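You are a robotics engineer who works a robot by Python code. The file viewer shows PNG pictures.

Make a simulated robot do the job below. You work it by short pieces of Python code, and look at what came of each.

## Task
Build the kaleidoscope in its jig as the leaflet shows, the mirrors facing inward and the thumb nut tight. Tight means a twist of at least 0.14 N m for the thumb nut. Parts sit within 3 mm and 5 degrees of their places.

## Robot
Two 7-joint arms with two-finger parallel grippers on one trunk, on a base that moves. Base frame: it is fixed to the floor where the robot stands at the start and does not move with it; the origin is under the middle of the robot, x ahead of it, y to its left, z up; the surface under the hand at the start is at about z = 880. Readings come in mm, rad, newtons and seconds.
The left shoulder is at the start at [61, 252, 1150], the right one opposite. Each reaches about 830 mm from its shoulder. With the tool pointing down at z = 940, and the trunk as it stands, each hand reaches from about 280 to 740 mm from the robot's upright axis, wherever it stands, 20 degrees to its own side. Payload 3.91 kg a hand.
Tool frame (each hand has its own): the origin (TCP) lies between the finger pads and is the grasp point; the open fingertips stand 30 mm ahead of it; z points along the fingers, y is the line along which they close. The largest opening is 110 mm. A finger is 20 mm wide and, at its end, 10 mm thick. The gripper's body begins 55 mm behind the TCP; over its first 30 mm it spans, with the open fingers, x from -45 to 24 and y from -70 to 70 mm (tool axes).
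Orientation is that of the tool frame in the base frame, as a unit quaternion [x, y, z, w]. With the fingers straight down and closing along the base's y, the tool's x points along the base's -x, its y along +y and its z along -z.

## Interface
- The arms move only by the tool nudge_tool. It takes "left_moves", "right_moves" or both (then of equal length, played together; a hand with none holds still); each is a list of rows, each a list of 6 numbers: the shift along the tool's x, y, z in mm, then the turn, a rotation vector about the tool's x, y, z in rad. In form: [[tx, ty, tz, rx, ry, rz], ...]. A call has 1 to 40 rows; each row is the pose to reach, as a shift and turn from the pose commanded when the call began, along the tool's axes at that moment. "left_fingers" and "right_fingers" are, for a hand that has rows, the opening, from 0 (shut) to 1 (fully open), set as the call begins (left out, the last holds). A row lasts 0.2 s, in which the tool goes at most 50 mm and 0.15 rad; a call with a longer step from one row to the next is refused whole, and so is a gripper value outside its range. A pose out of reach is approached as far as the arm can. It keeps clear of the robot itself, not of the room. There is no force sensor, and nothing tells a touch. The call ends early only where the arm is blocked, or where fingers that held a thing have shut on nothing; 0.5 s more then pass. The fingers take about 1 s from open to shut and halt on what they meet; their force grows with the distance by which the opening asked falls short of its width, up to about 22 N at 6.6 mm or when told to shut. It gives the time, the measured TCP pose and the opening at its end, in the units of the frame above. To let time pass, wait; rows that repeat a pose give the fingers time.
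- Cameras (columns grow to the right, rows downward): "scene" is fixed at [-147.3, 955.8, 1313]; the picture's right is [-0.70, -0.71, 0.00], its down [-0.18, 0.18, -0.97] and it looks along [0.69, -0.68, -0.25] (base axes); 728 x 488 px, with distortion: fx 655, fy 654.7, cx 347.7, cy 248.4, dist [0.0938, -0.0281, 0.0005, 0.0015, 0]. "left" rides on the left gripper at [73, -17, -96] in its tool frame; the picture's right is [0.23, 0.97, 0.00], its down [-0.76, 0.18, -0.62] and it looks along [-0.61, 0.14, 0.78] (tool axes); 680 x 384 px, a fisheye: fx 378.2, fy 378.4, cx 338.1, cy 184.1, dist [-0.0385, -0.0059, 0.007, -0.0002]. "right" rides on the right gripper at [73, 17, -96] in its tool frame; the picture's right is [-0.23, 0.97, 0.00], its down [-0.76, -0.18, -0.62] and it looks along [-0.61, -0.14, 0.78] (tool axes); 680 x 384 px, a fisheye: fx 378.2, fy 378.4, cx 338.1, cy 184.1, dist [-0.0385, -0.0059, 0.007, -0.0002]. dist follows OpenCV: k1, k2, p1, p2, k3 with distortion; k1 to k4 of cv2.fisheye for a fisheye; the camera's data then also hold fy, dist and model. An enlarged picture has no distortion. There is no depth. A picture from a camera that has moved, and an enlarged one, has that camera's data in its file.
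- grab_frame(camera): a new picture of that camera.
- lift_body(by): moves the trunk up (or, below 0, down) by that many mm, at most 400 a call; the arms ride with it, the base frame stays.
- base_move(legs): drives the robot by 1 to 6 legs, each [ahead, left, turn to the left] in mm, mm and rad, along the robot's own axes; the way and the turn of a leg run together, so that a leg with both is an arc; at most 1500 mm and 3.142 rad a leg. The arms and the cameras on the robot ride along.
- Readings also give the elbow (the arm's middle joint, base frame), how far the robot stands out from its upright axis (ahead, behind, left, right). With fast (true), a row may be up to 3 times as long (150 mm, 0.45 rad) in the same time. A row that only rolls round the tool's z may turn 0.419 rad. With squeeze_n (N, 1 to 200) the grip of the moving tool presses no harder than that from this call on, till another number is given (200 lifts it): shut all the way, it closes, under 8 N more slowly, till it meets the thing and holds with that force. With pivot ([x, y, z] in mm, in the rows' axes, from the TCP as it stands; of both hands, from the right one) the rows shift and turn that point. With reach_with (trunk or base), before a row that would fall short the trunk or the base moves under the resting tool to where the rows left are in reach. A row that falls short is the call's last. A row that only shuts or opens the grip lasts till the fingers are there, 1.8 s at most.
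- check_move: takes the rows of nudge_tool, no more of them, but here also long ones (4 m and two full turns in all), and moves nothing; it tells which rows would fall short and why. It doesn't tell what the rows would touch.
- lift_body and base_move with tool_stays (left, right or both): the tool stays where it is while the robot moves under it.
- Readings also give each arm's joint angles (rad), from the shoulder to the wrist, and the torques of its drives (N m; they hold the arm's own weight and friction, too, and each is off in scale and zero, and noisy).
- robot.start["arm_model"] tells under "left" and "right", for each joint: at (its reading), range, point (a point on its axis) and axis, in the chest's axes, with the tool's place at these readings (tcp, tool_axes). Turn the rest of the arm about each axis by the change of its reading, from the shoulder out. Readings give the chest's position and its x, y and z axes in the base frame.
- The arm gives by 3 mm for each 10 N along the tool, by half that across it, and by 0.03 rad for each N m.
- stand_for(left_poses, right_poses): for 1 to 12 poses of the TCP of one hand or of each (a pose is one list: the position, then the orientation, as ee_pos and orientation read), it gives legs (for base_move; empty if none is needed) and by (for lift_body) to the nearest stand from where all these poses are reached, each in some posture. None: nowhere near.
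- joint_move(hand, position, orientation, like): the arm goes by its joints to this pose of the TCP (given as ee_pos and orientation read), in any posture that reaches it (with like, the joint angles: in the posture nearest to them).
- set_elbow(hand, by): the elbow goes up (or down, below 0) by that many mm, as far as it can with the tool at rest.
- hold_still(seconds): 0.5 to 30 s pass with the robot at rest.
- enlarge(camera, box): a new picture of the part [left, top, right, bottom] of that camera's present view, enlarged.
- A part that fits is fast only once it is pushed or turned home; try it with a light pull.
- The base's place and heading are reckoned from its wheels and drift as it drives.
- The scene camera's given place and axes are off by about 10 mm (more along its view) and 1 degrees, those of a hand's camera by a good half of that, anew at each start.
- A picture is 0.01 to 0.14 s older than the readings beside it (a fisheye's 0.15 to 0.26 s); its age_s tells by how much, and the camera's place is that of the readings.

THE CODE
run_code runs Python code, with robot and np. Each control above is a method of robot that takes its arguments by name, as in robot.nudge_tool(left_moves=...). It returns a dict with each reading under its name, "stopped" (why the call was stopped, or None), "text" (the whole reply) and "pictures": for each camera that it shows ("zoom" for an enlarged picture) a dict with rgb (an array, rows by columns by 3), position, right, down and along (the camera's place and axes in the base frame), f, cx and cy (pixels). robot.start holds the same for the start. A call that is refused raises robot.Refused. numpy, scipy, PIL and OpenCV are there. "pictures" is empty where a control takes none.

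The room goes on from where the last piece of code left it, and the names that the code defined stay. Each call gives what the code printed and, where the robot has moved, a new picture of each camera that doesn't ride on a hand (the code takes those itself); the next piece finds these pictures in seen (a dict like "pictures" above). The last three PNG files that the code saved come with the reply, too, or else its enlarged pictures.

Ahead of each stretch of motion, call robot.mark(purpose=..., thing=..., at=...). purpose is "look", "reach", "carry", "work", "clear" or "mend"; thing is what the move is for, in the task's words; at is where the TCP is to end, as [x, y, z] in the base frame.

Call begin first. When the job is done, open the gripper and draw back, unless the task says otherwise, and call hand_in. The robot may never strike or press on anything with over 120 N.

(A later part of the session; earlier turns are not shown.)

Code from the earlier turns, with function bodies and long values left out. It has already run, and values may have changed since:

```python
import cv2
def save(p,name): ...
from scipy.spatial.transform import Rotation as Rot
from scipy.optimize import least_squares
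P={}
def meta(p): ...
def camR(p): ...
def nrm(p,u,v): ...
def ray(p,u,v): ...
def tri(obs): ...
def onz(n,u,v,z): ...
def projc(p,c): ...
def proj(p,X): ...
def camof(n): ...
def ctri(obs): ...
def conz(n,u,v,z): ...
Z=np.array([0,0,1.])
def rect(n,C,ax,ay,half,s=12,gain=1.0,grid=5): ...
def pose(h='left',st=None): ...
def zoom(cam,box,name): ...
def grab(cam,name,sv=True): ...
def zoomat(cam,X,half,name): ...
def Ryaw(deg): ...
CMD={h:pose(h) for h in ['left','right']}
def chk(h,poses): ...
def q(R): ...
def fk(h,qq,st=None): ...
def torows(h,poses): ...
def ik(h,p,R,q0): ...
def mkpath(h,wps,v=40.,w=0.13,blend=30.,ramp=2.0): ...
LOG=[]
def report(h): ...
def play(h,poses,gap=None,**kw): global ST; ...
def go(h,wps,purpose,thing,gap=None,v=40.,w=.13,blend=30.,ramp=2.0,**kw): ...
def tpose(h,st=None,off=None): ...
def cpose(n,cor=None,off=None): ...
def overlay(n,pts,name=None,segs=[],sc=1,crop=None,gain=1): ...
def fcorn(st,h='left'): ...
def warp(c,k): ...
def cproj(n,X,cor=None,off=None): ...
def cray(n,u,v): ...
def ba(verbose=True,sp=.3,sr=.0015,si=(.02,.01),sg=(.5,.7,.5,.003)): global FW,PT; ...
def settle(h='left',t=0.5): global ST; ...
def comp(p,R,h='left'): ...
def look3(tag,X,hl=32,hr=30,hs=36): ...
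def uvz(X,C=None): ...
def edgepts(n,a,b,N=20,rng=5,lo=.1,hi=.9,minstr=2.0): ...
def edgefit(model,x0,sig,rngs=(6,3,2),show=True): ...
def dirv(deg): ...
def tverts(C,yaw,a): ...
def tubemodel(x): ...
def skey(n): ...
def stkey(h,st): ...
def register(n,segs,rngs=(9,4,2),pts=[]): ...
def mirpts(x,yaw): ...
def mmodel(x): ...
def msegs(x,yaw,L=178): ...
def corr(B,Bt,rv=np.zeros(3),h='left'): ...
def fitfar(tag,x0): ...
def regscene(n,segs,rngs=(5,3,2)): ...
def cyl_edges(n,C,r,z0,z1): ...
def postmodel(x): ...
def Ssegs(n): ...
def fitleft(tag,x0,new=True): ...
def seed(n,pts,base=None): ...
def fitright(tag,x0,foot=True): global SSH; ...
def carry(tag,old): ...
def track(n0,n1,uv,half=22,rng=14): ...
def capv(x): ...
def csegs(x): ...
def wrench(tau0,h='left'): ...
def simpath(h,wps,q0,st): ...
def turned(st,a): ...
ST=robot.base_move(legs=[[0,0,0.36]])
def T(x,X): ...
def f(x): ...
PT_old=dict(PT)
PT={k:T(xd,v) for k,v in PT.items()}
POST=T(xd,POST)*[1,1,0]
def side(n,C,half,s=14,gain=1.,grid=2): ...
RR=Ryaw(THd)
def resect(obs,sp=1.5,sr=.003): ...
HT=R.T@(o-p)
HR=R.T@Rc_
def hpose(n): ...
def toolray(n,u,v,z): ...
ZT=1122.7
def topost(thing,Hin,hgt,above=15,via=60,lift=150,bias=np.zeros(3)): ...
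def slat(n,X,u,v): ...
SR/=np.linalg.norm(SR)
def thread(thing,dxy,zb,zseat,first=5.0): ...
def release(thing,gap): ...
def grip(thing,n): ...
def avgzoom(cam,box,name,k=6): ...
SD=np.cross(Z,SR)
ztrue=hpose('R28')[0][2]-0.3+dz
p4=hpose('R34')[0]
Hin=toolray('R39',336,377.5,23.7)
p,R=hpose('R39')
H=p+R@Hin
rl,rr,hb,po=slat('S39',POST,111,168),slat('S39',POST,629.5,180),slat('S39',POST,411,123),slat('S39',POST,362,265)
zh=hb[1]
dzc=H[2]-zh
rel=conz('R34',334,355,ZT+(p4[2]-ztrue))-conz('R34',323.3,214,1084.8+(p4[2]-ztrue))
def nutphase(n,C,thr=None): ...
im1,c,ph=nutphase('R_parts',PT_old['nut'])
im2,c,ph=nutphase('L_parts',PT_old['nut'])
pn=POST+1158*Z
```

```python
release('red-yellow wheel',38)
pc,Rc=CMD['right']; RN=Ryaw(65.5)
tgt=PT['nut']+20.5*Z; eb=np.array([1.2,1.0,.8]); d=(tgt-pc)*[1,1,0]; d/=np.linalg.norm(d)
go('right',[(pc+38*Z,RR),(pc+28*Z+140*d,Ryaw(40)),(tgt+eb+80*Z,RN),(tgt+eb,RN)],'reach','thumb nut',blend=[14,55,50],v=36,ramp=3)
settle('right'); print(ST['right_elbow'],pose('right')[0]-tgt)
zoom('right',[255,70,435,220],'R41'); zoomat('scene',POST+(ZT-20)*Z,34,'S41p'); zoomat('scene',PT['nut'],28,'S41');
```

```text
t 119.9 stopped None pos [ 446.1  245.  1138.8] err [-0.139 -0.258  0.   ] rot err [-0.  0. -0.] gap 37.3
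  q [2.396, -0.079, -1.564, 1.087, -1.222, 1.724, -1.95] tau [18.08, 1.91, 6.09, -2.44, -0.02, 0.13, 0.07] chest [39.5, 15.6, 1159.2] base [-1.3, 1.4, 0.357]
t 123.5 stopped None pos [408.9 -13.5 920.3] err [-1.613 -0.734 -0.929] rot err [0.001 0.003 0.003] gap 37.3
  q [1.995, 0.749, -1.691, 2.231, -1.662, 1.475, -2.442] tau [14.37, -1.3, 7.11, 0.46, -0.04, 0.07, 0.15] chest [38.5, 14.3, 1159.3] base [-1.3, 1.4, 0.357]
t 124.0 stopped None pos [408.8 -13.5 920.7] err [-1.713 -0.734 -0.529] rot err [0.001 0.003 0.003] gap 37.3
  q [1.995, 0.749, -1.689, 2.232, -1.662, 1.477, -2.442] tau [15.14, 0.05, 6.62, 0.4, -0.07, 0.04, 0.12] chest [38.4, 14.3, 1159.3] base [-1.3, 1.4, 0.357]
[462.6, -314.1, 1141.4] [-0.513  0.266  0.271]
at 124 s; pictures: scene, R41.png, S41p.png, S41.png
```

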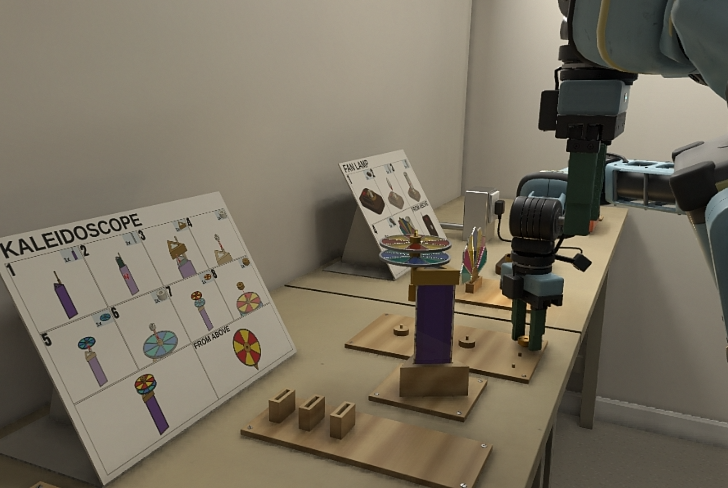

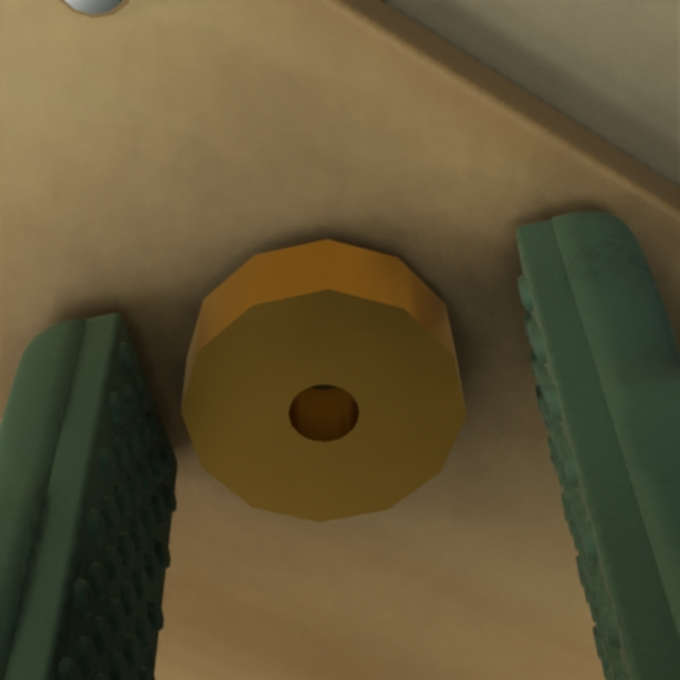

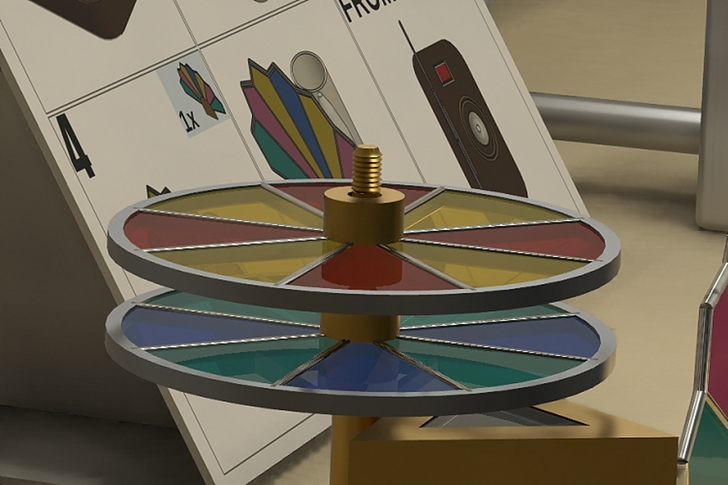

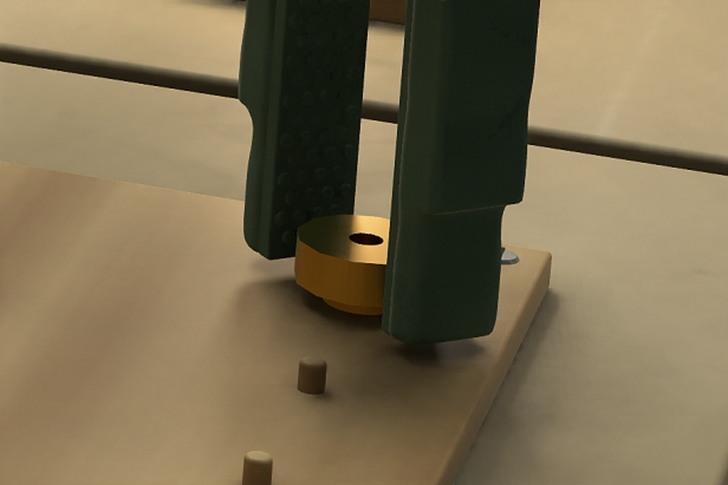

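```python
print('hub top',slat('S41p',POST,405,194),'tip',slat('S41p',POST,368.5,146))
Hin=toolray('R41',324,412.5,20.5); print(Hin)
pc,Rc=CMD['right']
robot.mark(purpose='reach',thing='thumb nut',at=[float(x) for x in tgt])
play('right',[(pc+Rc@(0.7*Hin*[1,1,0]),Rc)],gap=0,squeeze_n=16)
if ST['right_finger_gap']>27: settle('right')
assert 24<ST['right_finger_gap']<27.5
RR=Ryaw(70); Hin=np.array([0,0,20.5])
topost('thumb nut',Hin,13,above=3.5,via=120,lift=195,bias=np.array([1.2,0.0,.8]))
zoom('right',[255,50,435,220],'R42'); zoomat('scene',POST+(ZT-2)*Z,26,'S42');
```

```text
hub top (np.float64(7.2404769307292485), np.float64(1113.1046250519153)) tip (np.float64(-0.32702147971707324), np.float64(1122.6225067912887))
[-0.275 -1.478 20.5  ]
t 125.0 stopped None pos [411.6 -13.5 920.5] err [ 0.066 -0.48  -0.729] rot err [0.001 0.003 0.003] gap 26.2
  q [1.995, 0.749, -1.689, 2.225, -1.66, 1.477, -2.449] tau [14.24, -0.35, 6.85, 0.6, 0.02, 0.13, 0.05] chest [38.4, 14.3, 1159.3] base [-1.3, 1.4, 0.357]
t 128.4 stopped None pos [ 446.5  246.7 1159.3] err [ 0.939  1.315 -1.2  ] rot err [0.002 0.004 0.001] gap 26.4
  q [2.391, -0.101, -1.487, 1.028, -1.264, 1.796, -2.824] tau [18.18, 2.77, 6.31, -1.91, 0.05, 0.01, 0.01] chest [39.6, 13.8, 1159.1] base [-1.3, 1.4, 0.357]
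t 128.9 stopped None pos [ 446.3  246.7 1159.3] err [ 0.739  1.315 -1.2  ] rot err [0.002 0.004 0.001] gap 26.4
  q [2.391, -0.101, -1.485, 1.03, -1.264, 1.796, -2.824] tau [18.09, 2.79, 6.19, -1.84, -0.01, 0.11, 0.11] chest [39.4, 14.0, 1159.1] base [-1.3, 1.4, 0.357]
at 129 s; pictures: scene, R42.png, S42.png
```

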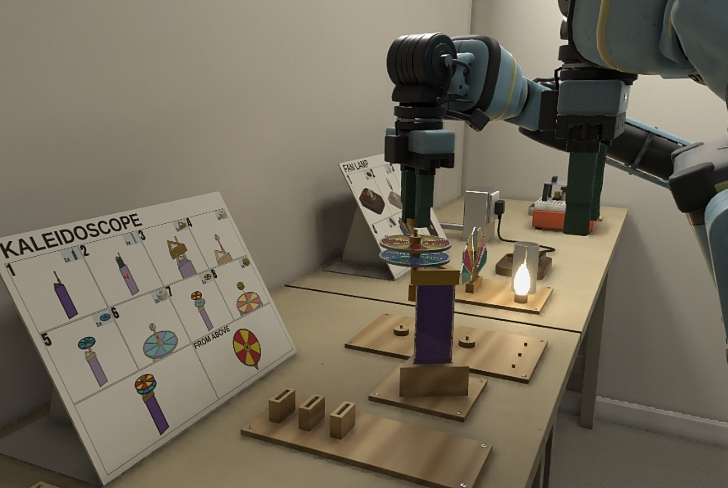

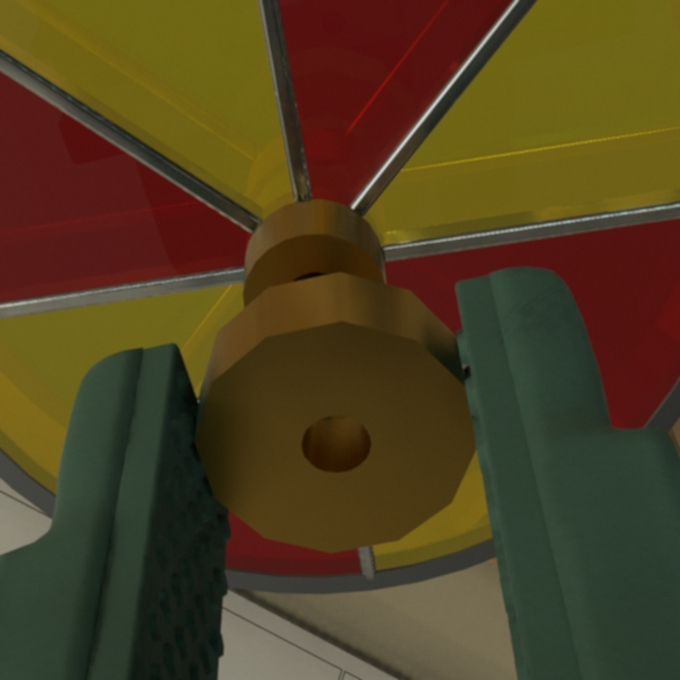

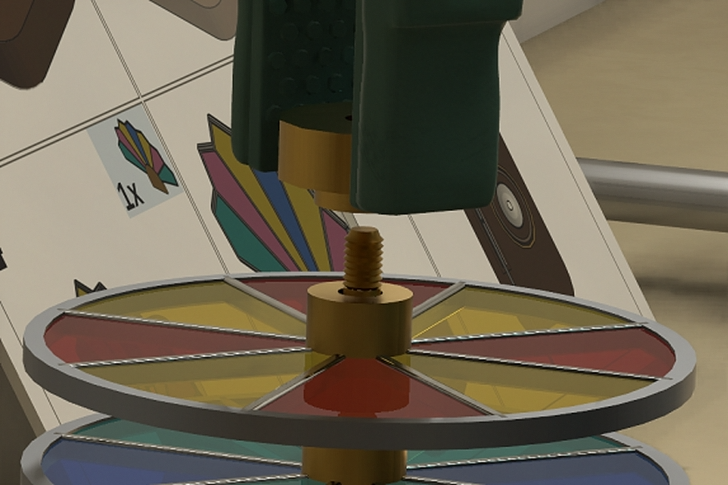

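```python
bl,nt,hl,pt,h1,h2=[slat('S42',POST,*uv) for uv in [(314,201),(279,118),(346,117),(364,229),(307,293),(413,294)]]
print(bl,nt,hl,pt,h1,h2)
p,R=hpose('R42')
for zz in [20,20.5,21]: print(zz,toolray('R42',336.5,443.5,zz),np.linalg.norm(toolray('R42',341,321,zz)-toolray('R42',333,552,zz)),np.linalg.norm(toolray('R42',268,336,zz)-toolray('R42',397,539,zz)))
Hin=toolray('R42',336.5,443.5,20.5); H=p+R@Hin; print(H)
zb=bl[1]; dzc=H[2]-(zb+13)
c=conz('R42',313,264.8,1105+dzc)-H+(pt[0]-(h1[0]+h2[0])/2)*SR; print('side',c@SR,'depth',c@SD,'scene side',pt[0]-(bl[0]+8),dzc)
print(Rot.from_matrix(R@Ryaw(70).T).as_rotvec())
```

```text
(np.float64(-8.160570645791164), np.float64(1126.6188204111888)) (np.float64(-13.85926239205677), np.float64(1139.2664610716608)) (np.float64(-3.777142140707268), np.float64(1139.740979541811)) (np.float64(-0.4630521176779022), np.float64(1122.532294904878)) (np.float64(-8.746147899835167), np.float64(1112.278486912234)) (np.float64(7.299952449062309), np.float64(1112.6846892126548))
20 [ 0.832  0.007 20.   ] 27.101952056792065 27.036482313913847
20.5 [ 0.481 -0.06  20.5  ] 27.232004592269217 27.16622068360543
21 [ 0.13  -0.127 21.   ] 27.362057127746375 27.295959053297018
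[ 445.575  245.112 1139.848]
side 0.49991438668820753 depth 1.9785986640246291 scene side -0.3024814718867378 0.22946372234241608
[ 0.001  0.002 -0.005]
at 129 s; pictures: none, as the robot has not moved
```

```python
taun=np.array([18.15,2.78,6.25,-1.9,0.0,0.07,0.08])
pc,Rc=CMD['right']; p1=pc+0.95*SD-0.2*SR
go('right',[(p1-2*Z,Rc),(p1-6.3*Z,Rc)],'carry','thumb nut',v=2.5,ramp=1,blend=1)
settle('right'); print(wrench(taun,'right'))
zoom('right',[255,50,435,220],'R43'); zoomat('scene',POST+(ZT-2)*Z,26,'S43');
```

```text
t 129.9 stopped None pos [ 446.1  246.6 1153.9] err [-0.223  1.817 -0.3  ] rot err [0.002 0.004 0.001] gap 26.4
  q [2.382, -0.093, -1.491, 1.044, -1.269, 1.787, -2.819] tau [18.21, 2.87, 5.74, -1.89, -0.03, 0.06, 0.08] chest [39.3, 14.1, 1159.1] base [-1.3, 1.4, 0.357]
t 130.4 stopped None pos [ 446.1  246.5 1154. ] err [-0.223  1.717 -0.2  ] rot err [0.002 0.004 0.001] gap 26.4
  q [2.382, -0.093, -1.491, 1.045, -1.269, 1.787, -2.819] tau [18.84, 2.16, 6.23, -1.98, -0.03, 0.12, 0.04] chest [39.3, 14.1, 1159.1] base [-1.3, 1.4, 0.357]
[ 0.207 -0.819 -0.941  0.203  0.081 -0.039]
at 130 s; pictures: scene, R43.png, S43.png
```

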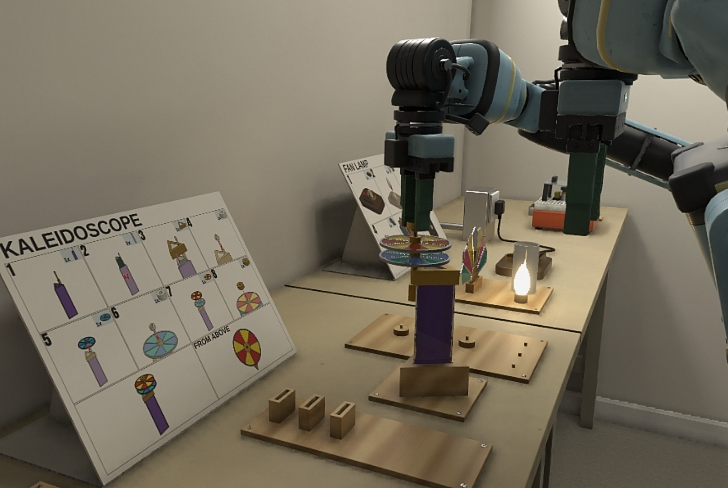

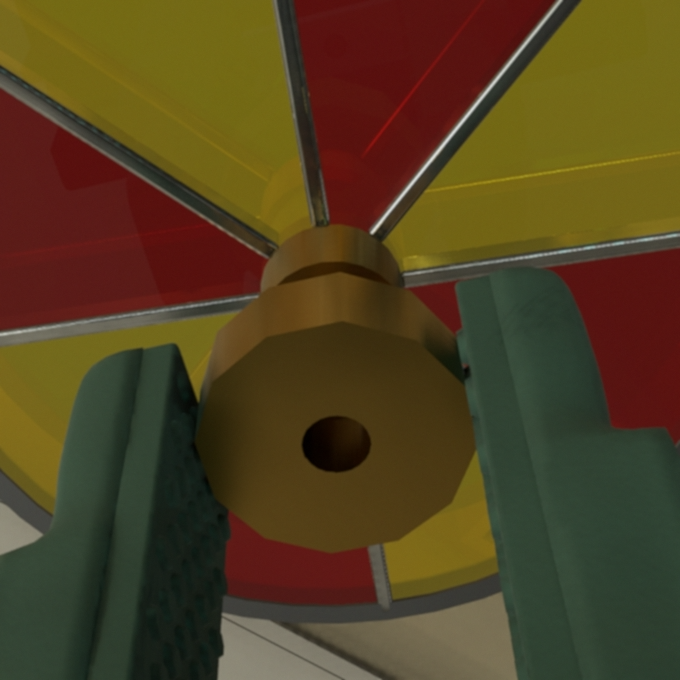

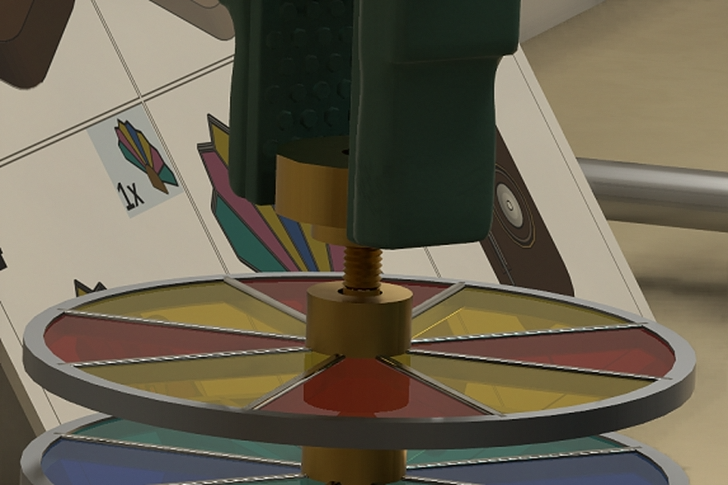

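```python
z43=pose('right')[0][2]
for i in range(3):
    pc,Rc=CMD['right']
    go('right',[(pc-2.6*Z,Rc)],'carry','thumb nut',v=1.5,ramp=0)
    F=wrench(taun,'right'); print(F,z43-pose('right')[0][2])
    if F[2]>2.5: break
settle('right'); print(wrench(taun,'right'))
zoom('right',[255,50,435,220],'R44'); zoomat('scene',POST+(ZT-2)*Z,26,'S44');
```

```text
t 131.0 stopped None pos [ 446.4  244.9 1152.4] err [0.077 0.117 0.8  ] rot err [0.002 0.004 0.001] gap 26.4
  q [2.377, -0.087, -1.491, 1.059, -1.271, 1.782, -2.812] tau [18.02, 2.42, 5.68, -2.13, 0.0, 0.16, 0.12] chest [39.4, 14.1, 1159.1] base [-1.3, 1.4, 0.357]
[-0.258 -0.421  0.73   0.168 -0.05   0.042] 1.599999999999909
t 131.6 stopped None pos [ 446.8  245.7 1152.2] err [0.477 0.917 3.2  ] rot err [0.002 0.004 0.001] gap 26.4
  q [2.375, -0.087, -1.492, 1.059, -1.272, 1.78, -2.812] tau [15.69, 1.86, 5.12, -1.26, 0.05, 0.17, 0.04] chest [39.2, 14.1, 1159.2] base [-1.3, 1.4, 0.357]
[ 0.635  0.259  5.098  0.042  0.063 -0.041] 1.7999999999999545
t 132.1 stopped None pos [ 446.9  245.7 1152.2] err [0.577 0.917 3.2  ] rot err [0.002 0.004 0.001] gap 26.4
  q [2.375, -0.087, -1.492, 1.059, -1.272, 1.78, -2.812] tau [16.46, 1.58, 4.63, -1.49, 0.03, 0.32, 0.08] chest [39.1, 14.0, 1159.2] base [-1.3, 1.4, 0.357]
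[0.606 0.044 4.593 0.236 0.082 0.002]
at 132 s; pictures: scene, R44.png, S44.png
```

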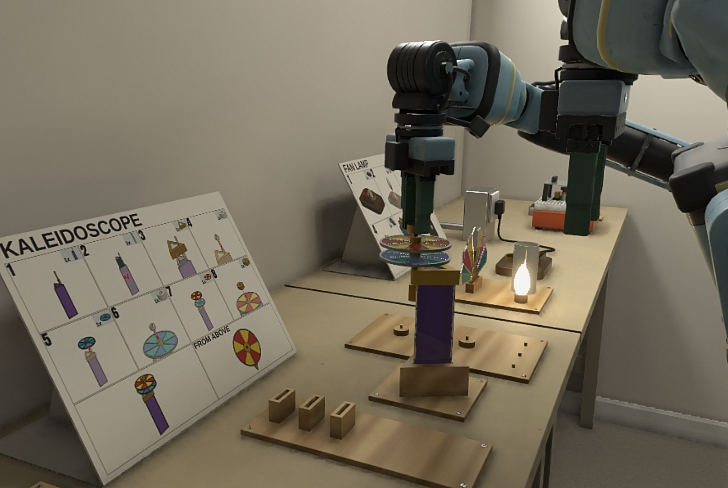

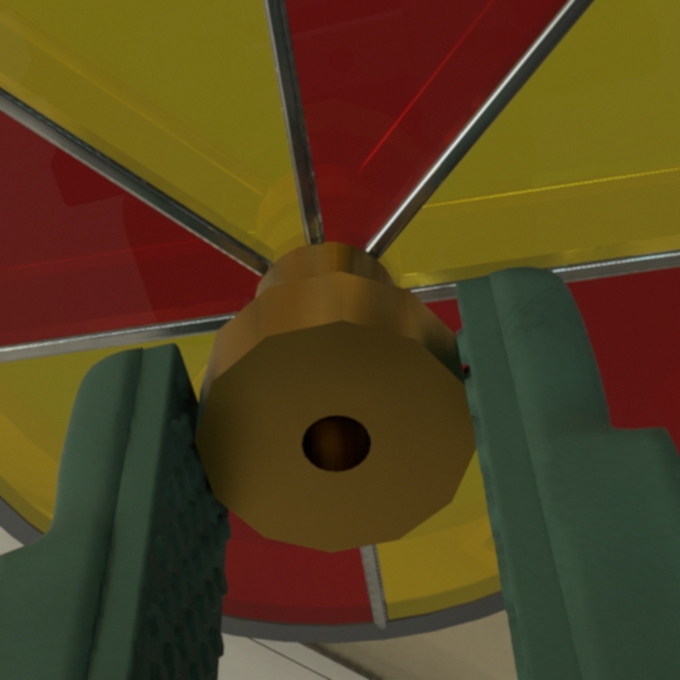

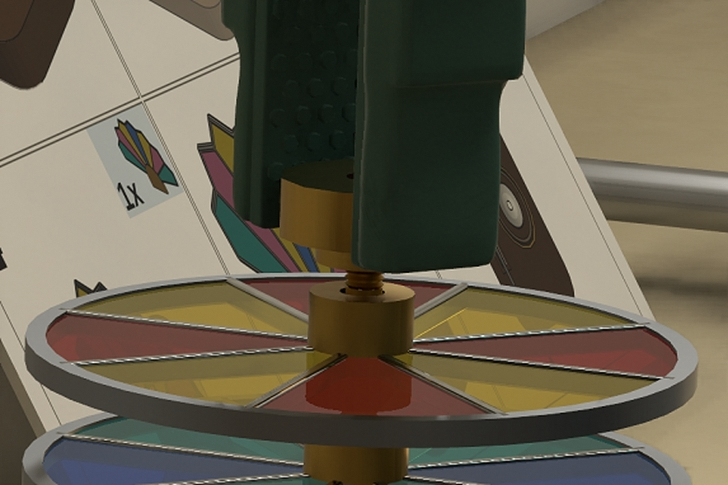

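```python
def roll(deg,purpose,w=.38,gap=None,dz=0,ramp=1.5,**kw):
    "deg>0: clockwise seen from above"
    pc,Rc=CMD['right']; S=abs(np.radians(deg))/w; n=1
    while True:
        k=np.arange(n); prof=np.minimum(1,np.minimum(k+1,n-k)/(ramp+1))
        if prof.sum()>=S: break
        n+=1
    s=np.cumsum(prof)/prof.sum()
    ps=[(pc+dz*t*Z,Rc@Rot.from_rotvec([0,0,np.radians(deg)*t]).as_matrix()) for t in s]
    robot.mark(purpose=purpose,thing='thumb nut',at=[float(x) for x in ps[-1][0]])
    return play('right',ps,gap,**kw)
print('nut top',slat('S44',POST,281,175))
r=roll(330,'work',w=.3)
settle('right'); print(wrench(taun,'right'))
zoom('right',[255,50,435,220],'R45'); zoomat('scene',POST+(ZT-2)*Z,26,'S45');
```

```text
nut top (np.float64(-13.276443062923082), np.float64(1130.4786159679375))
t 136.7 stopped None pos [ 446.9  245.3 1151.2] err [0.577 0.517 2.2  ] rot err [ 0.004  0.005 -0.   ] gap 26.4
  q [2.726, -0.164, -2.107, 1.066, -0.641, 1.459, 2.724] tau [15.99, 4.57, 2.42, -4.83, -0.06, 0.24, 0.14] chest [39.2, 14.1, 1158.8] base [-1.3, 1.4, 0.357]
t 137.2 stopped None pos [ 446.8  245.3 1151.2] err [0.477 0.517 2.2  ] rot err [ 0.004  0.005 -0.   ] gap 26.4
  q [2.726, -0.164, -2.107, 1.068, -0.641, 1.459, 2.724] tau [15.71, 4.98, 2.36, -4.83, -0.17, 0.27, 0.1] chest [39.2, 14.1, 1158.8] base [-1.3, 1.4, 0.357]
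[-10.149  -0.151   1.226   0.256  -1.699   0.049]
at 137 s; pictures: scene, R45.png, S45.png
```

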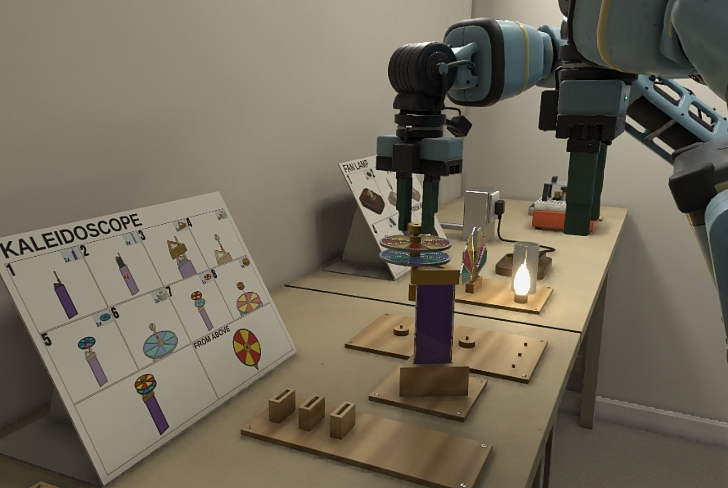

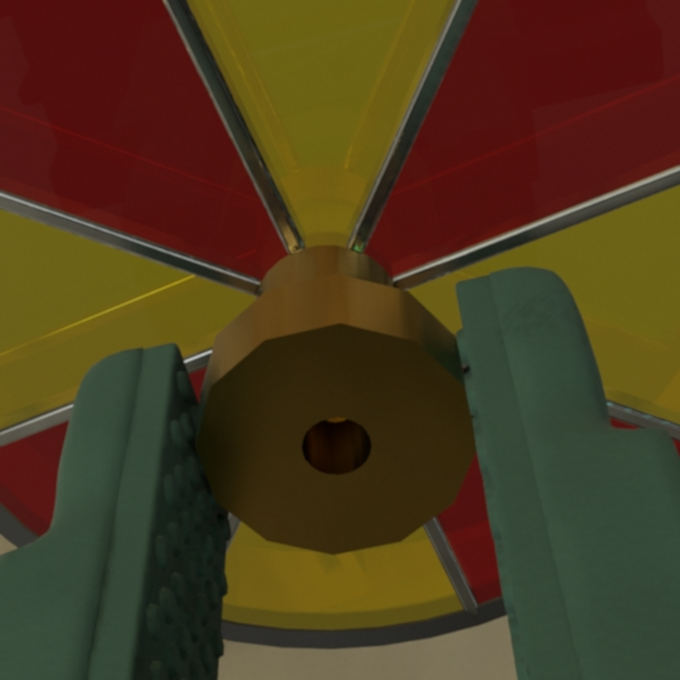

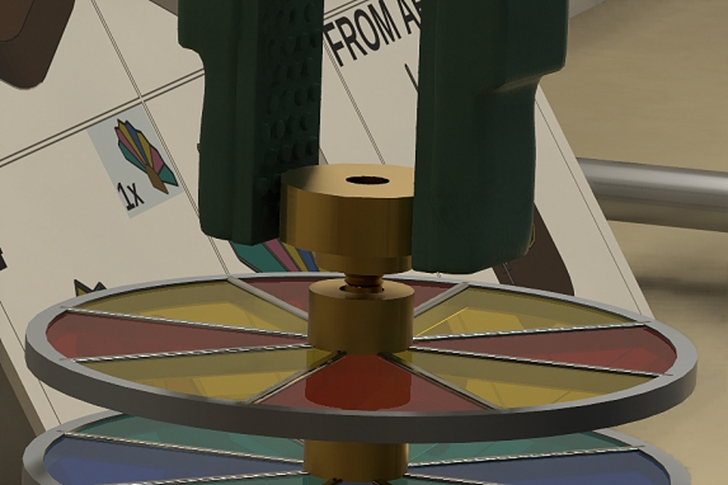

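```python
print('nut top',slat('S45',POST,368,180))
def hole(n,guess,thr=.6):
    im=cv2.GaussianBlur(P[n]['rgb'].astype(np.float32),(0,0),1.0); u,v=guess
    # fit the bore's rim by edges
    def circ(x,z): 
        t=np.linspace(0,2*np.pi,40,endpoint=False); X=np.c_[x[0]+3.3*np.cos(t),x[1]+3.3*np.sin(t),np.full(40,z)]
        return projc(P[n],(X-HT)@HR)
    return im,circ
def nutpos(n,z):
    im=cv2.GaussianBlur(P[n]['rgb'].astype(np.float32),(0,0),1.0)[...,1]; t=np.linspace(0,2*np.pi,48,endpoint=False); best=(-1e9,)
    for x in np.arange(-4,4.01,.1):
        for y in np.arange(-4,4.01,.1):
            X=np.vstack([np.c_[x+r*np.cos(t),y+r*np.sin(t),np.full(48,z)] for r in (3.0,3.55)])
            uv=projc(P[n],(X-HT)@HR).round().astype(int); g=im[uv[:,1],uv[:,0]]; s=np.minimum(g[48:]-g[:48],12).mean()
            if s>best[0]: best=(s,x,y)
    return np.array(best[1:])
print(nutpos('R45',20.3),nutpos('R41',20.5))
def windback(deg=330):
    pc,Rc=CMD['right']; lag=pose('right')[0][2]-pc[2]
    robot.mark(purpose='work',thing='thumb nut',at=[float(x) for x in pc])
    play('right',[(pc+np.clip(lag,0,3)*Z,Rc)],gap=35)
    if ST['right_finger_gap']<32: settle('right')
    assert ST['right_finger_gap']>32
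    roll(-deg,'work',w=.41)
windback(); settle('right')
zoom('right',[255,50,435,220],'R46'); zoomat('scene',POST+(ZT-2)*Z,26,'S46'); print(nutpos('R46',20.5))
```

```text
nut top (np.float64(-0.1273119068182067), np.float64(1130.1372989992833))
[ 0.2 -0.2] [-0.5 -1.6]
t 137.8 stopped None pos [ 445.3  244.4 1151.5] err [-1.023 -0.383  0.3  ] rot err [-0.001 -0.002 -0.   ] gap 35.2
  q [2.73, -0.169, -2.108, 1.063, -0.642, 1.464, 2.728] tau [17.1, 5.15, 4.02, -5.99, -0.1, 0.14, 0.01] chest [39.4, 14.0, 1158.8] base [-1.3, 1.4, 0.357]
t 141.5 stopped None pos [ 445.2  244.4 1149.8] err [-1.123 -0.383 -1.4  ] rot err [0.004 0.001 0.005] gap 35.2
  q [2.342, -0.091, -1.433, 1.065, -1.33, 1.815, -2.803] tau [18.21, 1.3, 6.4, -1.71, 0.06, 0.03, 0.06] chest [39.4, 14.1, 1158.9] base [-1.3, 1.4, 0.357]
t 142.0 stopped None pos [ 445.2  244.4 1149.7] err [-1.123 -0.383 -1.5  ] rot err [0.002 0.001 0.001] gap 35.2
  q [2.342, -0.091, -1.435, 1.065, -1.33, 1.815, -2.8] tau [18.88, 1.81, 6.23, -1.28, -0.02, 0.11, 0.12] chest [39.4, 14.1, 1158.9] base [-1.3, 1.4, 0.357]
[-0.1 -0.6]
at 142 s; pictures: scene, R46.png, S46.png
```

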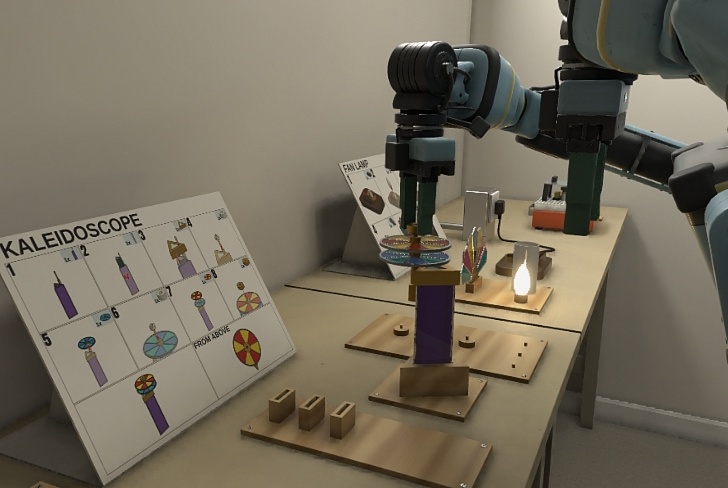

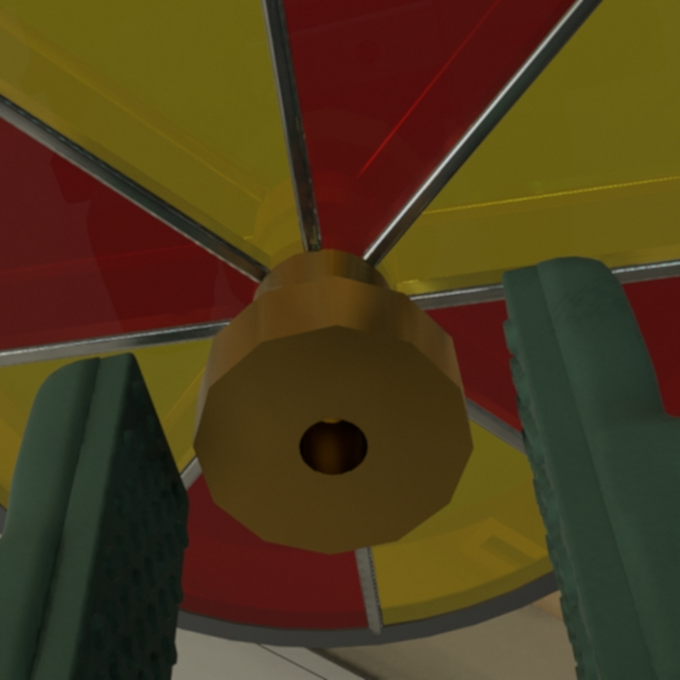

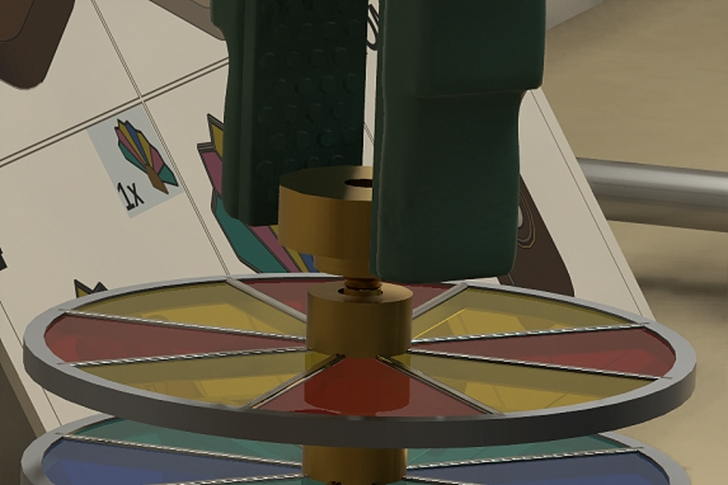

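```python
def nutz(n):
    "height of the nut's top from its bore in the scene picture, taken with the wrist at the stroke's end"
    t=P['S45']['rgb'][160:205,335:400]; r=cv2.matchTemplate(P[n]['rgb'][140:260,315:420],t,cv2.TM_CCOEFF_NORMED); _,mx,_,l=cv2.minMaxLoc(r)
    return slat(n,POST,368+l[0]-20,180+l[1]-20)[1],mx
def windback(zc,deg=330,dxy=np.zeros(2)):
    pc,Rc=CMD['right']
    robot.mark(purpose='work',thing='thumb nut',at=[float(x) for x in pc])
    play('right',[CMD['right']],gap=35)
    assert ST['right_finger_gap']>32
    try: roll(-deg,'work',w=.41,dz=zc-pc[2])
    except robot.Refused as e: print(e); raise
zc=CMD['right'][0][2]; hs=[1130.1]
for k in range(3):
    robot.mark(purpose='work',thing='thumb nut',at=[float(x) for x in CMD['right'][0]])
    play('right',[CMD['right']],gap=0,squeeze_n=12)
    assert 24.5<ST['right_finger_gap']<27.6
    roll(330,'work',w=.38,dz=-2.4)
    tag=f'{47+k}'; zoomat('scene',POST+(ZT-2)*Z,26,'S'+tag); h,mx=nutz('S'+tag); hs.append(h); print('NUT TOP',h,mx)
    if ST['stopped'] or hs[-2]-h<0.4 or h<1126.3 or ST['right_joint torques'][6]>0.22 or k==2: break
    zc-=0.92; windback(zc); settle('right')
    zoom('right',[255,50,435,220],'R'+tag); o=nutpos('R'+tag,20.5); print('CENTRE',o)
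    if np.linalg.norm(o)>1.5: break
print(hs)
```

```text
t 142.8 stopped None pos [ 445.6  244.1 1149.8] err [-0.723 -0.683 -1.4  ] rot err [0.002 0.001 0.001] gap 25.6
  q [2.342, -0.089, -1.435, 1.065, -1.33, 1.815, -2.8] tau [18.33, 1.39, 5.82, -1.74, -0.03, 0.11, 0.09] chest [39.4, 14.1, 1158.9] base [-1.3, 1.4, 0.357]
t 146.7 stopped None pos [ 446.5  245.4 1148.6] err [ 0.177  0.617 -0.2  ] rot err [ 0.003  0.003 -0.006] gap 25.6
  q [2.719, -0.164, -2.101, 1.065, -0.646, 1.463, 2.735] tau [15.93, 4.97, 2.46, -4.67, -0.08, 0.3, 0.04] chest [39.5, 14.5, 1158.7] base [-1.3, 1.4, 0.357]
NUT TOP 1128.7414179388054 0.9667503237724304
t 147.2 stopped None pos [ 446.3  243.2 1148.4] err [-0.023 -1.583 -0.4  ] rot err [-0.006  0.002 -0.   ] gap 35.6
  q [2.721, -0.166, -2.103, 1.066, -0.651, 1.463, 2.731] tau [16.63, 4.89, 3.93, -6.16, -0.05, 0.18, -0.02] chest [39.8, 14.4, 1158.6] base [-1.3, 1.4, 0.357]
t 150.8 stopped None pos [ 446.4  244.8 1150.9] err [0.077 0.017 0.62 ] rot err [0.002 0.004 0.004] gap 35.6
  q [2.342, -0.086, -1.44, 1.068, -1.323, 1.808, -2.803] tau [18.21, 1.02, 6.05, -1.73, -0.05, 0.2, 0.12] chest [39.8, 14.4, 1158.6] base [-1.3, 1.4, 0.357]
t 151.3 stopped None pos [ 446.3  244.9 1150.9] err [-0.023  0.117  0.62 ] rot err [ 0.001  0.006 -0.001] gap 35.6
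  q [2.342, -0.086, -1.44, 1.068, -1.323, 1.808, -2.8] tau [18.81, 1.44, 6.07, -1.74, -0.03, 0.05, 0.15] chest [39.8, 14.4, 1158.6] base [-1.3, 1.4, 0.357]
CENTRE [-0.5  0.2]
t 152.2 stopped None pos [ 446.2  244.9 1151. ] err [-0.123  0.117  0.72 ] rot err [ 0.001  0.006 -0.001] gap 25.3
  q [2.342, -0.086, -1.44, 1.068, -1.323, 1.808, -2.8] tau [18.42, 1.9, 6.41, -1.59, -0.04, 0.1, 0.04] chest [39.7, 14.4, 1158.6] base [-1.3, 1.4, 0.357]
t 156.0 stopped None pos [ 447.3  245.9 1148.4] err [0.977 1.117 0.52 ] rot err [ 0.001  0.002 -0.006] gap 24.6
  q [2.698, -0.154, -2.065, 1.066, -0.691, 1.475, 2.754] tau [15.25, 3.79, 2.84, -4.93, -0.06, -0.22, 0.11] chest [39.2, 14.2, 1159.0] base [-1.4, 1.4, 0.357]
NUT TOP 1127.943243089113 0.9556478261947632
t 156.5 stopped None pos [ 446.5  244.4 1147.2] err [ 0.177 -0.383 -0.68 ] rot err [-0.     0.003 -0.   ] gap 34.5
  q [2.697, -0.152, -2.065, 1.072, -0.695, 1.47, 2.752] tau [17.66, 5.59, 4.2, -5.21, -0.09, -0.02, 0.04] chest [39.8, 14.4, 1158.9] base [-1.3, 1.4, 0.357]
t 160.1 stopped None pos [ 445.9  244.9 1149.1] err [-0.423  0.117 -0.26 ] rot err [0.001 0.006 0.006] gap 34.5
  q [2.334, -0.087, -1.433, 1.068, -1.333, 1.813, -2.806] tau [18.58, 1.71, 6.08, -1.4, -0.05, 0.19, 0.09] chest [38.7, 15.2, 1159.8] base [-1.3, 1.4, 0.357]
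t 160.6 stopped None pos [ 446.   244.9 1149.2] err [-0.323  0.117 -0.16 ] rot err [0.002 0.004 0.001] gap 34.5
  q [2.334, -0.087, -1.433, 1.066, -1.333, 1.813, -2.803] tau [18.87, 1.59, 5.95, -1.53, 0.0, 0.01, 0.17] chest [38.7, 15.2, 1159.8] base [-1.3, 1.4, 0.357]
CENTRE [0.4 0.4]
t 161.6 stopped None pos [ 445.9  245.  1149.2] err [-0.423  0.217 -0.16 ] rot err [0.002 0.004 0.001] gap 26.5
  q [2.334, -0.089, -1.433, 1.066, -1.333, 1.813, -2.803] tau [18.66, 1.4, 6.04, -1.61, -0.02, 0.11, 0.0] chest [38.7, 15.2, 1159.8] base [-1.3, 1.4, 0.357]
t 165.4 stopped None pos [ 446.2  245.1 1148.8] err [-0.123  0.317  1.84 ] rot err [ 0.003  0.003 -0.   ] gap 26.2
  q [2.697, -0.15, -2.059, 1.07, -0.695, 1.473, 2.756] tau [15.45, 3.89, 3.03, -4.82, -0.01, 0.24, 0.1] chest [39.6, 16.3, 1157.9] base [-1.3, 1.4, 0.357]
NUT TOP 1127.0400665695906 0.9631245732307434
[1130.1, np.float64(1128.7414179388054), np.float64(1127.943243089113), np.float64(1127.0400665695906)]
at 165 s; pictures: scene, S48.png, R48.png, S49.png
```

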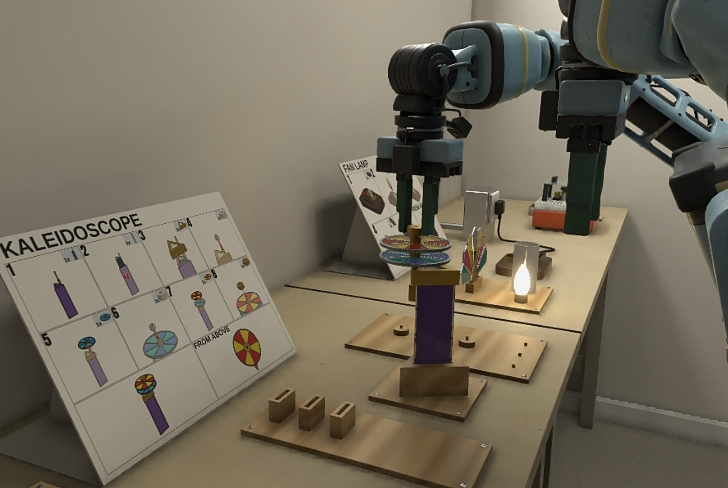

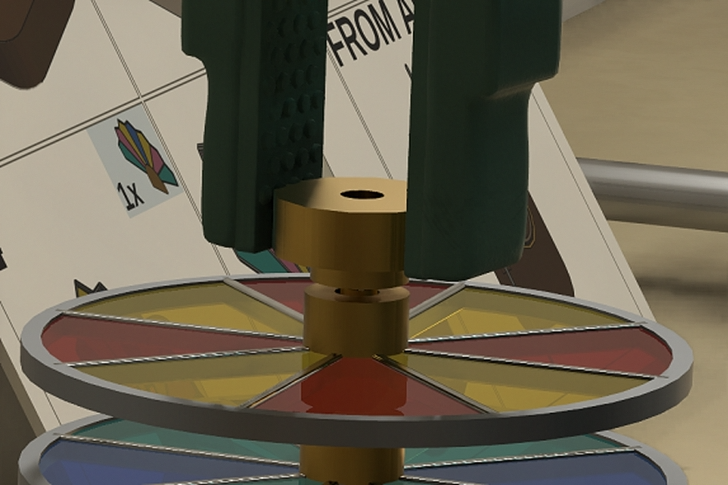

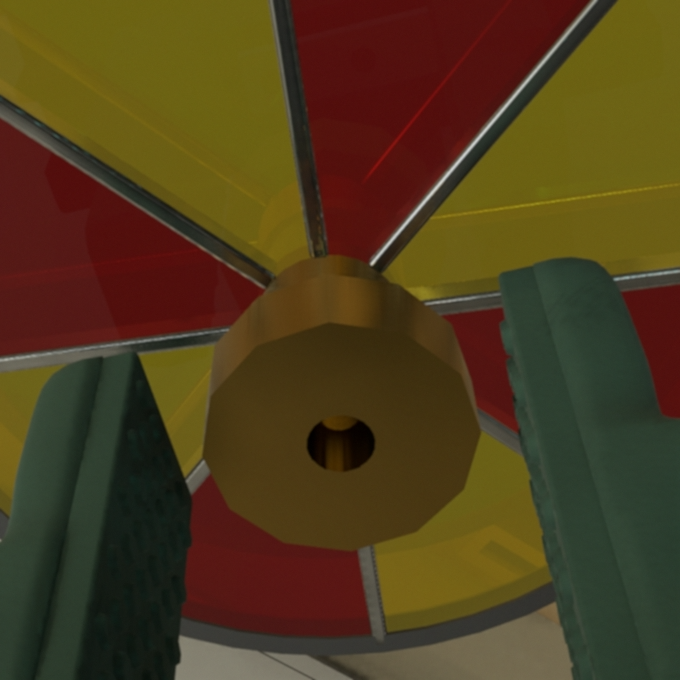

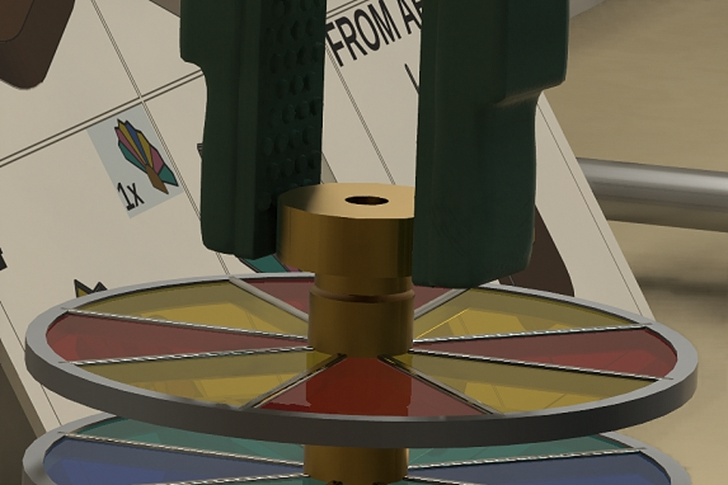

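```python
zc-=0.92; windback(zc); settle('right')
zoom('right',[255,50,435,220],'R50'); print('CENTRE',nutpos('R50',20.5))
zoomat('scene',POST+1116*Z,14,'S50')
save(side('S50',POST+1114*Z,(14,12),30,1.8,grid=1),'a.png')
```

```text
t 166.0 stopped None pos [ 445.7  245.  1147.8] err [-0.623  0.217  0.84 ] rot err [ 0.003  0.003 -0.   ] gap 35.3
  q [2.697, -0.15, -2.059, 1.073, -0.696, 1.473, 2.754] tau [16.93, 4.76, 4.33, -6.01, -0.09, 0.19, 0.02] chest [39.8, 16.4, 1157.9] base [-1.3, 1.4, 0.357]
t 169.6 stopped None pos [ 446.8  244.8 1147.4] err [ 0.477  0.017 -1.04 ] rot err [-0.001  0.004  0.001] gap 35.3
  q [2.346, -0.087, -1.449, 1.065, -1.319, 1.806, -2.806] tau [18.04, 1.6, 6.49, -1.95, -0.09, 0.13, 0.05] chest [39.8, 16.4, 1157.4] base [-1.4, 1.4, 0.357]
t 170.1 stopped None pos [ 446.9  244.9 1147.3] err [ 0.577  0.117 -1.14 ] rot err [-0.003  0.005 -0.002] gap 35.3
  q [2.346, -0.087, -1.449, 1.065, -1.319, 1.806, -2.801] tau [19.07, 1.27, 5.91, -1.42, 0.01, 0.11, 0.13] chest [39.9, 16.5, 1157.4] base [-1.3, 1.4, 0.357]
CENTRE [0.  0.9]
at 170 s; pictures: scene, R50.png, S50.png, a.png
```

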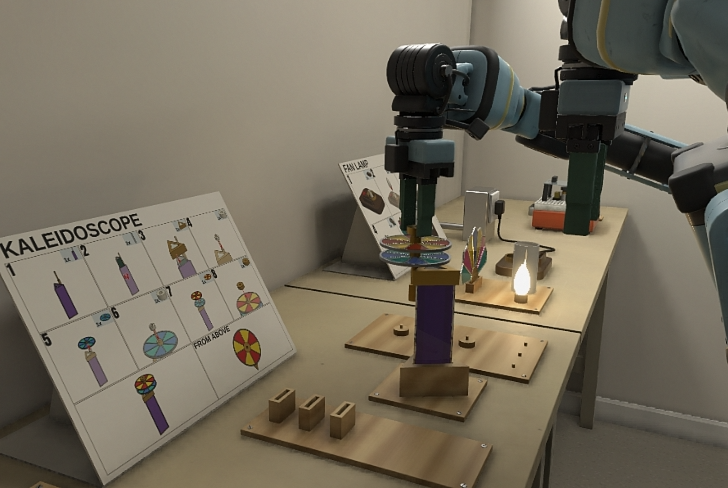

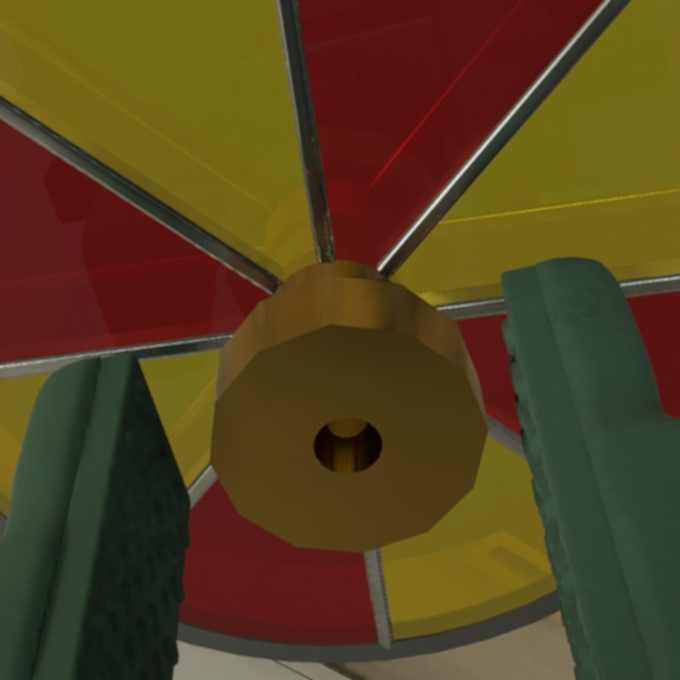

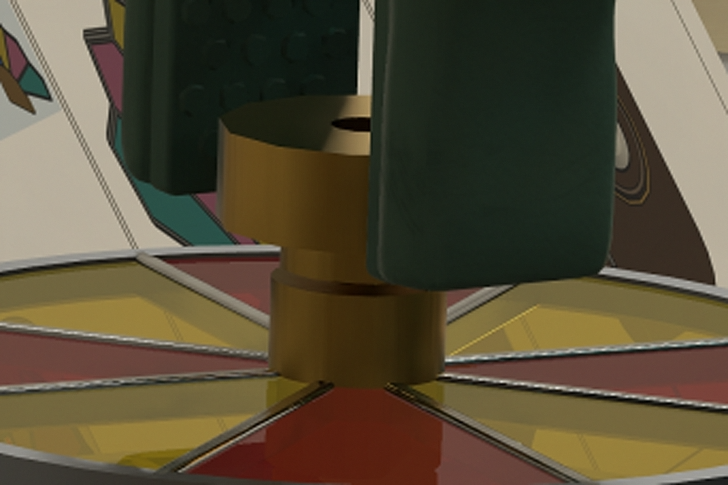

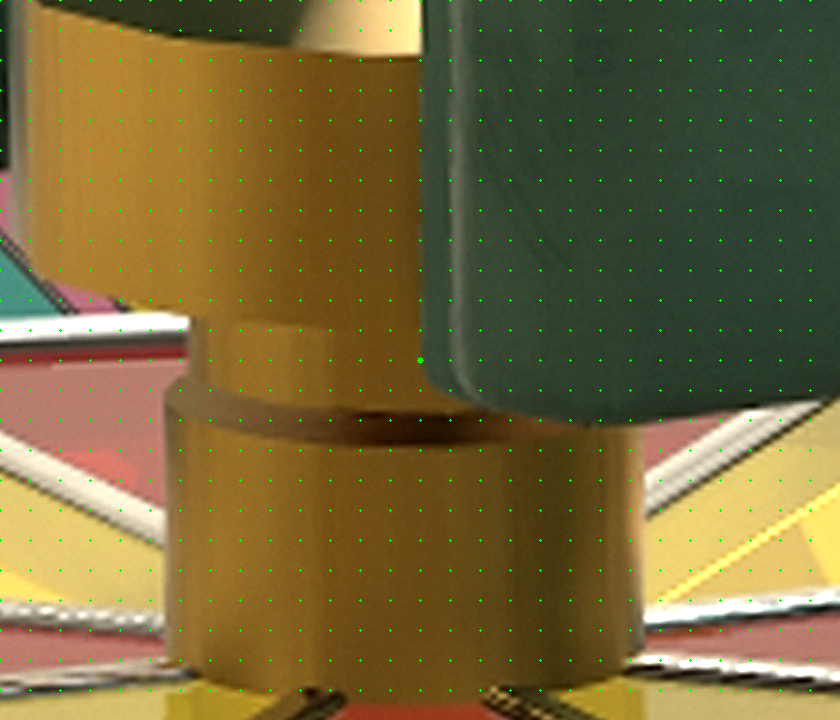

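```python
pc,Rc=CMD['right']
robot.mark(purpose='work',thing='thumb nut',at=[float(x) for x in pc])
play('right',[CMD['right']],gap=0,squeeze_n=16)
assert 24.5<ST['right_finger_gap']<27.6
roll(300,'work',w=.35,dz=-1.5)
zoomat('scene',POST+1116*Z,14,'S51')
save(side('S51',POST+1114*Z,(14,12),30,1.8,grid=1),'a.png')
t7=np.array([l[2]['right_joint torques'][6] for l in LOG]); print('tau7 free',t7[:-1].mean(),t7[:-1].std())
```

```text
t 171.3 stopped None pos [ 446.6  245.2 1147.3] err [ 0.277  0.417 -1.14 ] rot err [-0.003  0.005 -0.002] gap 26.1
  q [2.346, -0.089, -1.449, 1.065, -1.319, 1.808, -2.801] tau [18.7, 1.93, 5.72, -1.68, 0.0, 0.09, 0.1] chest [39.9, 16.5, 1157.4] base [-1.3, 1.4, 0.357]
t 175.2 stopped None pos [ 445.2  243.5 1146.8] err [-1.123 -1.283 -0.14 ] rot err [0.004 0.    0.002] gap 25.9
  q [2.655, -0.126, -1.979, 1.082, -0.787, 1.503, 2.272] tau [17.37, 5.69, 3.94, -5.0, -0.23, 0.19, 0.26] chest [39.8, 16.6, 1157.7] base [-1.3, 1.4, 0.357]
tau7 free 0.07683544303797467 0.039985576633678396
at 175 s; pictures: scene, S51.png, a.png
```

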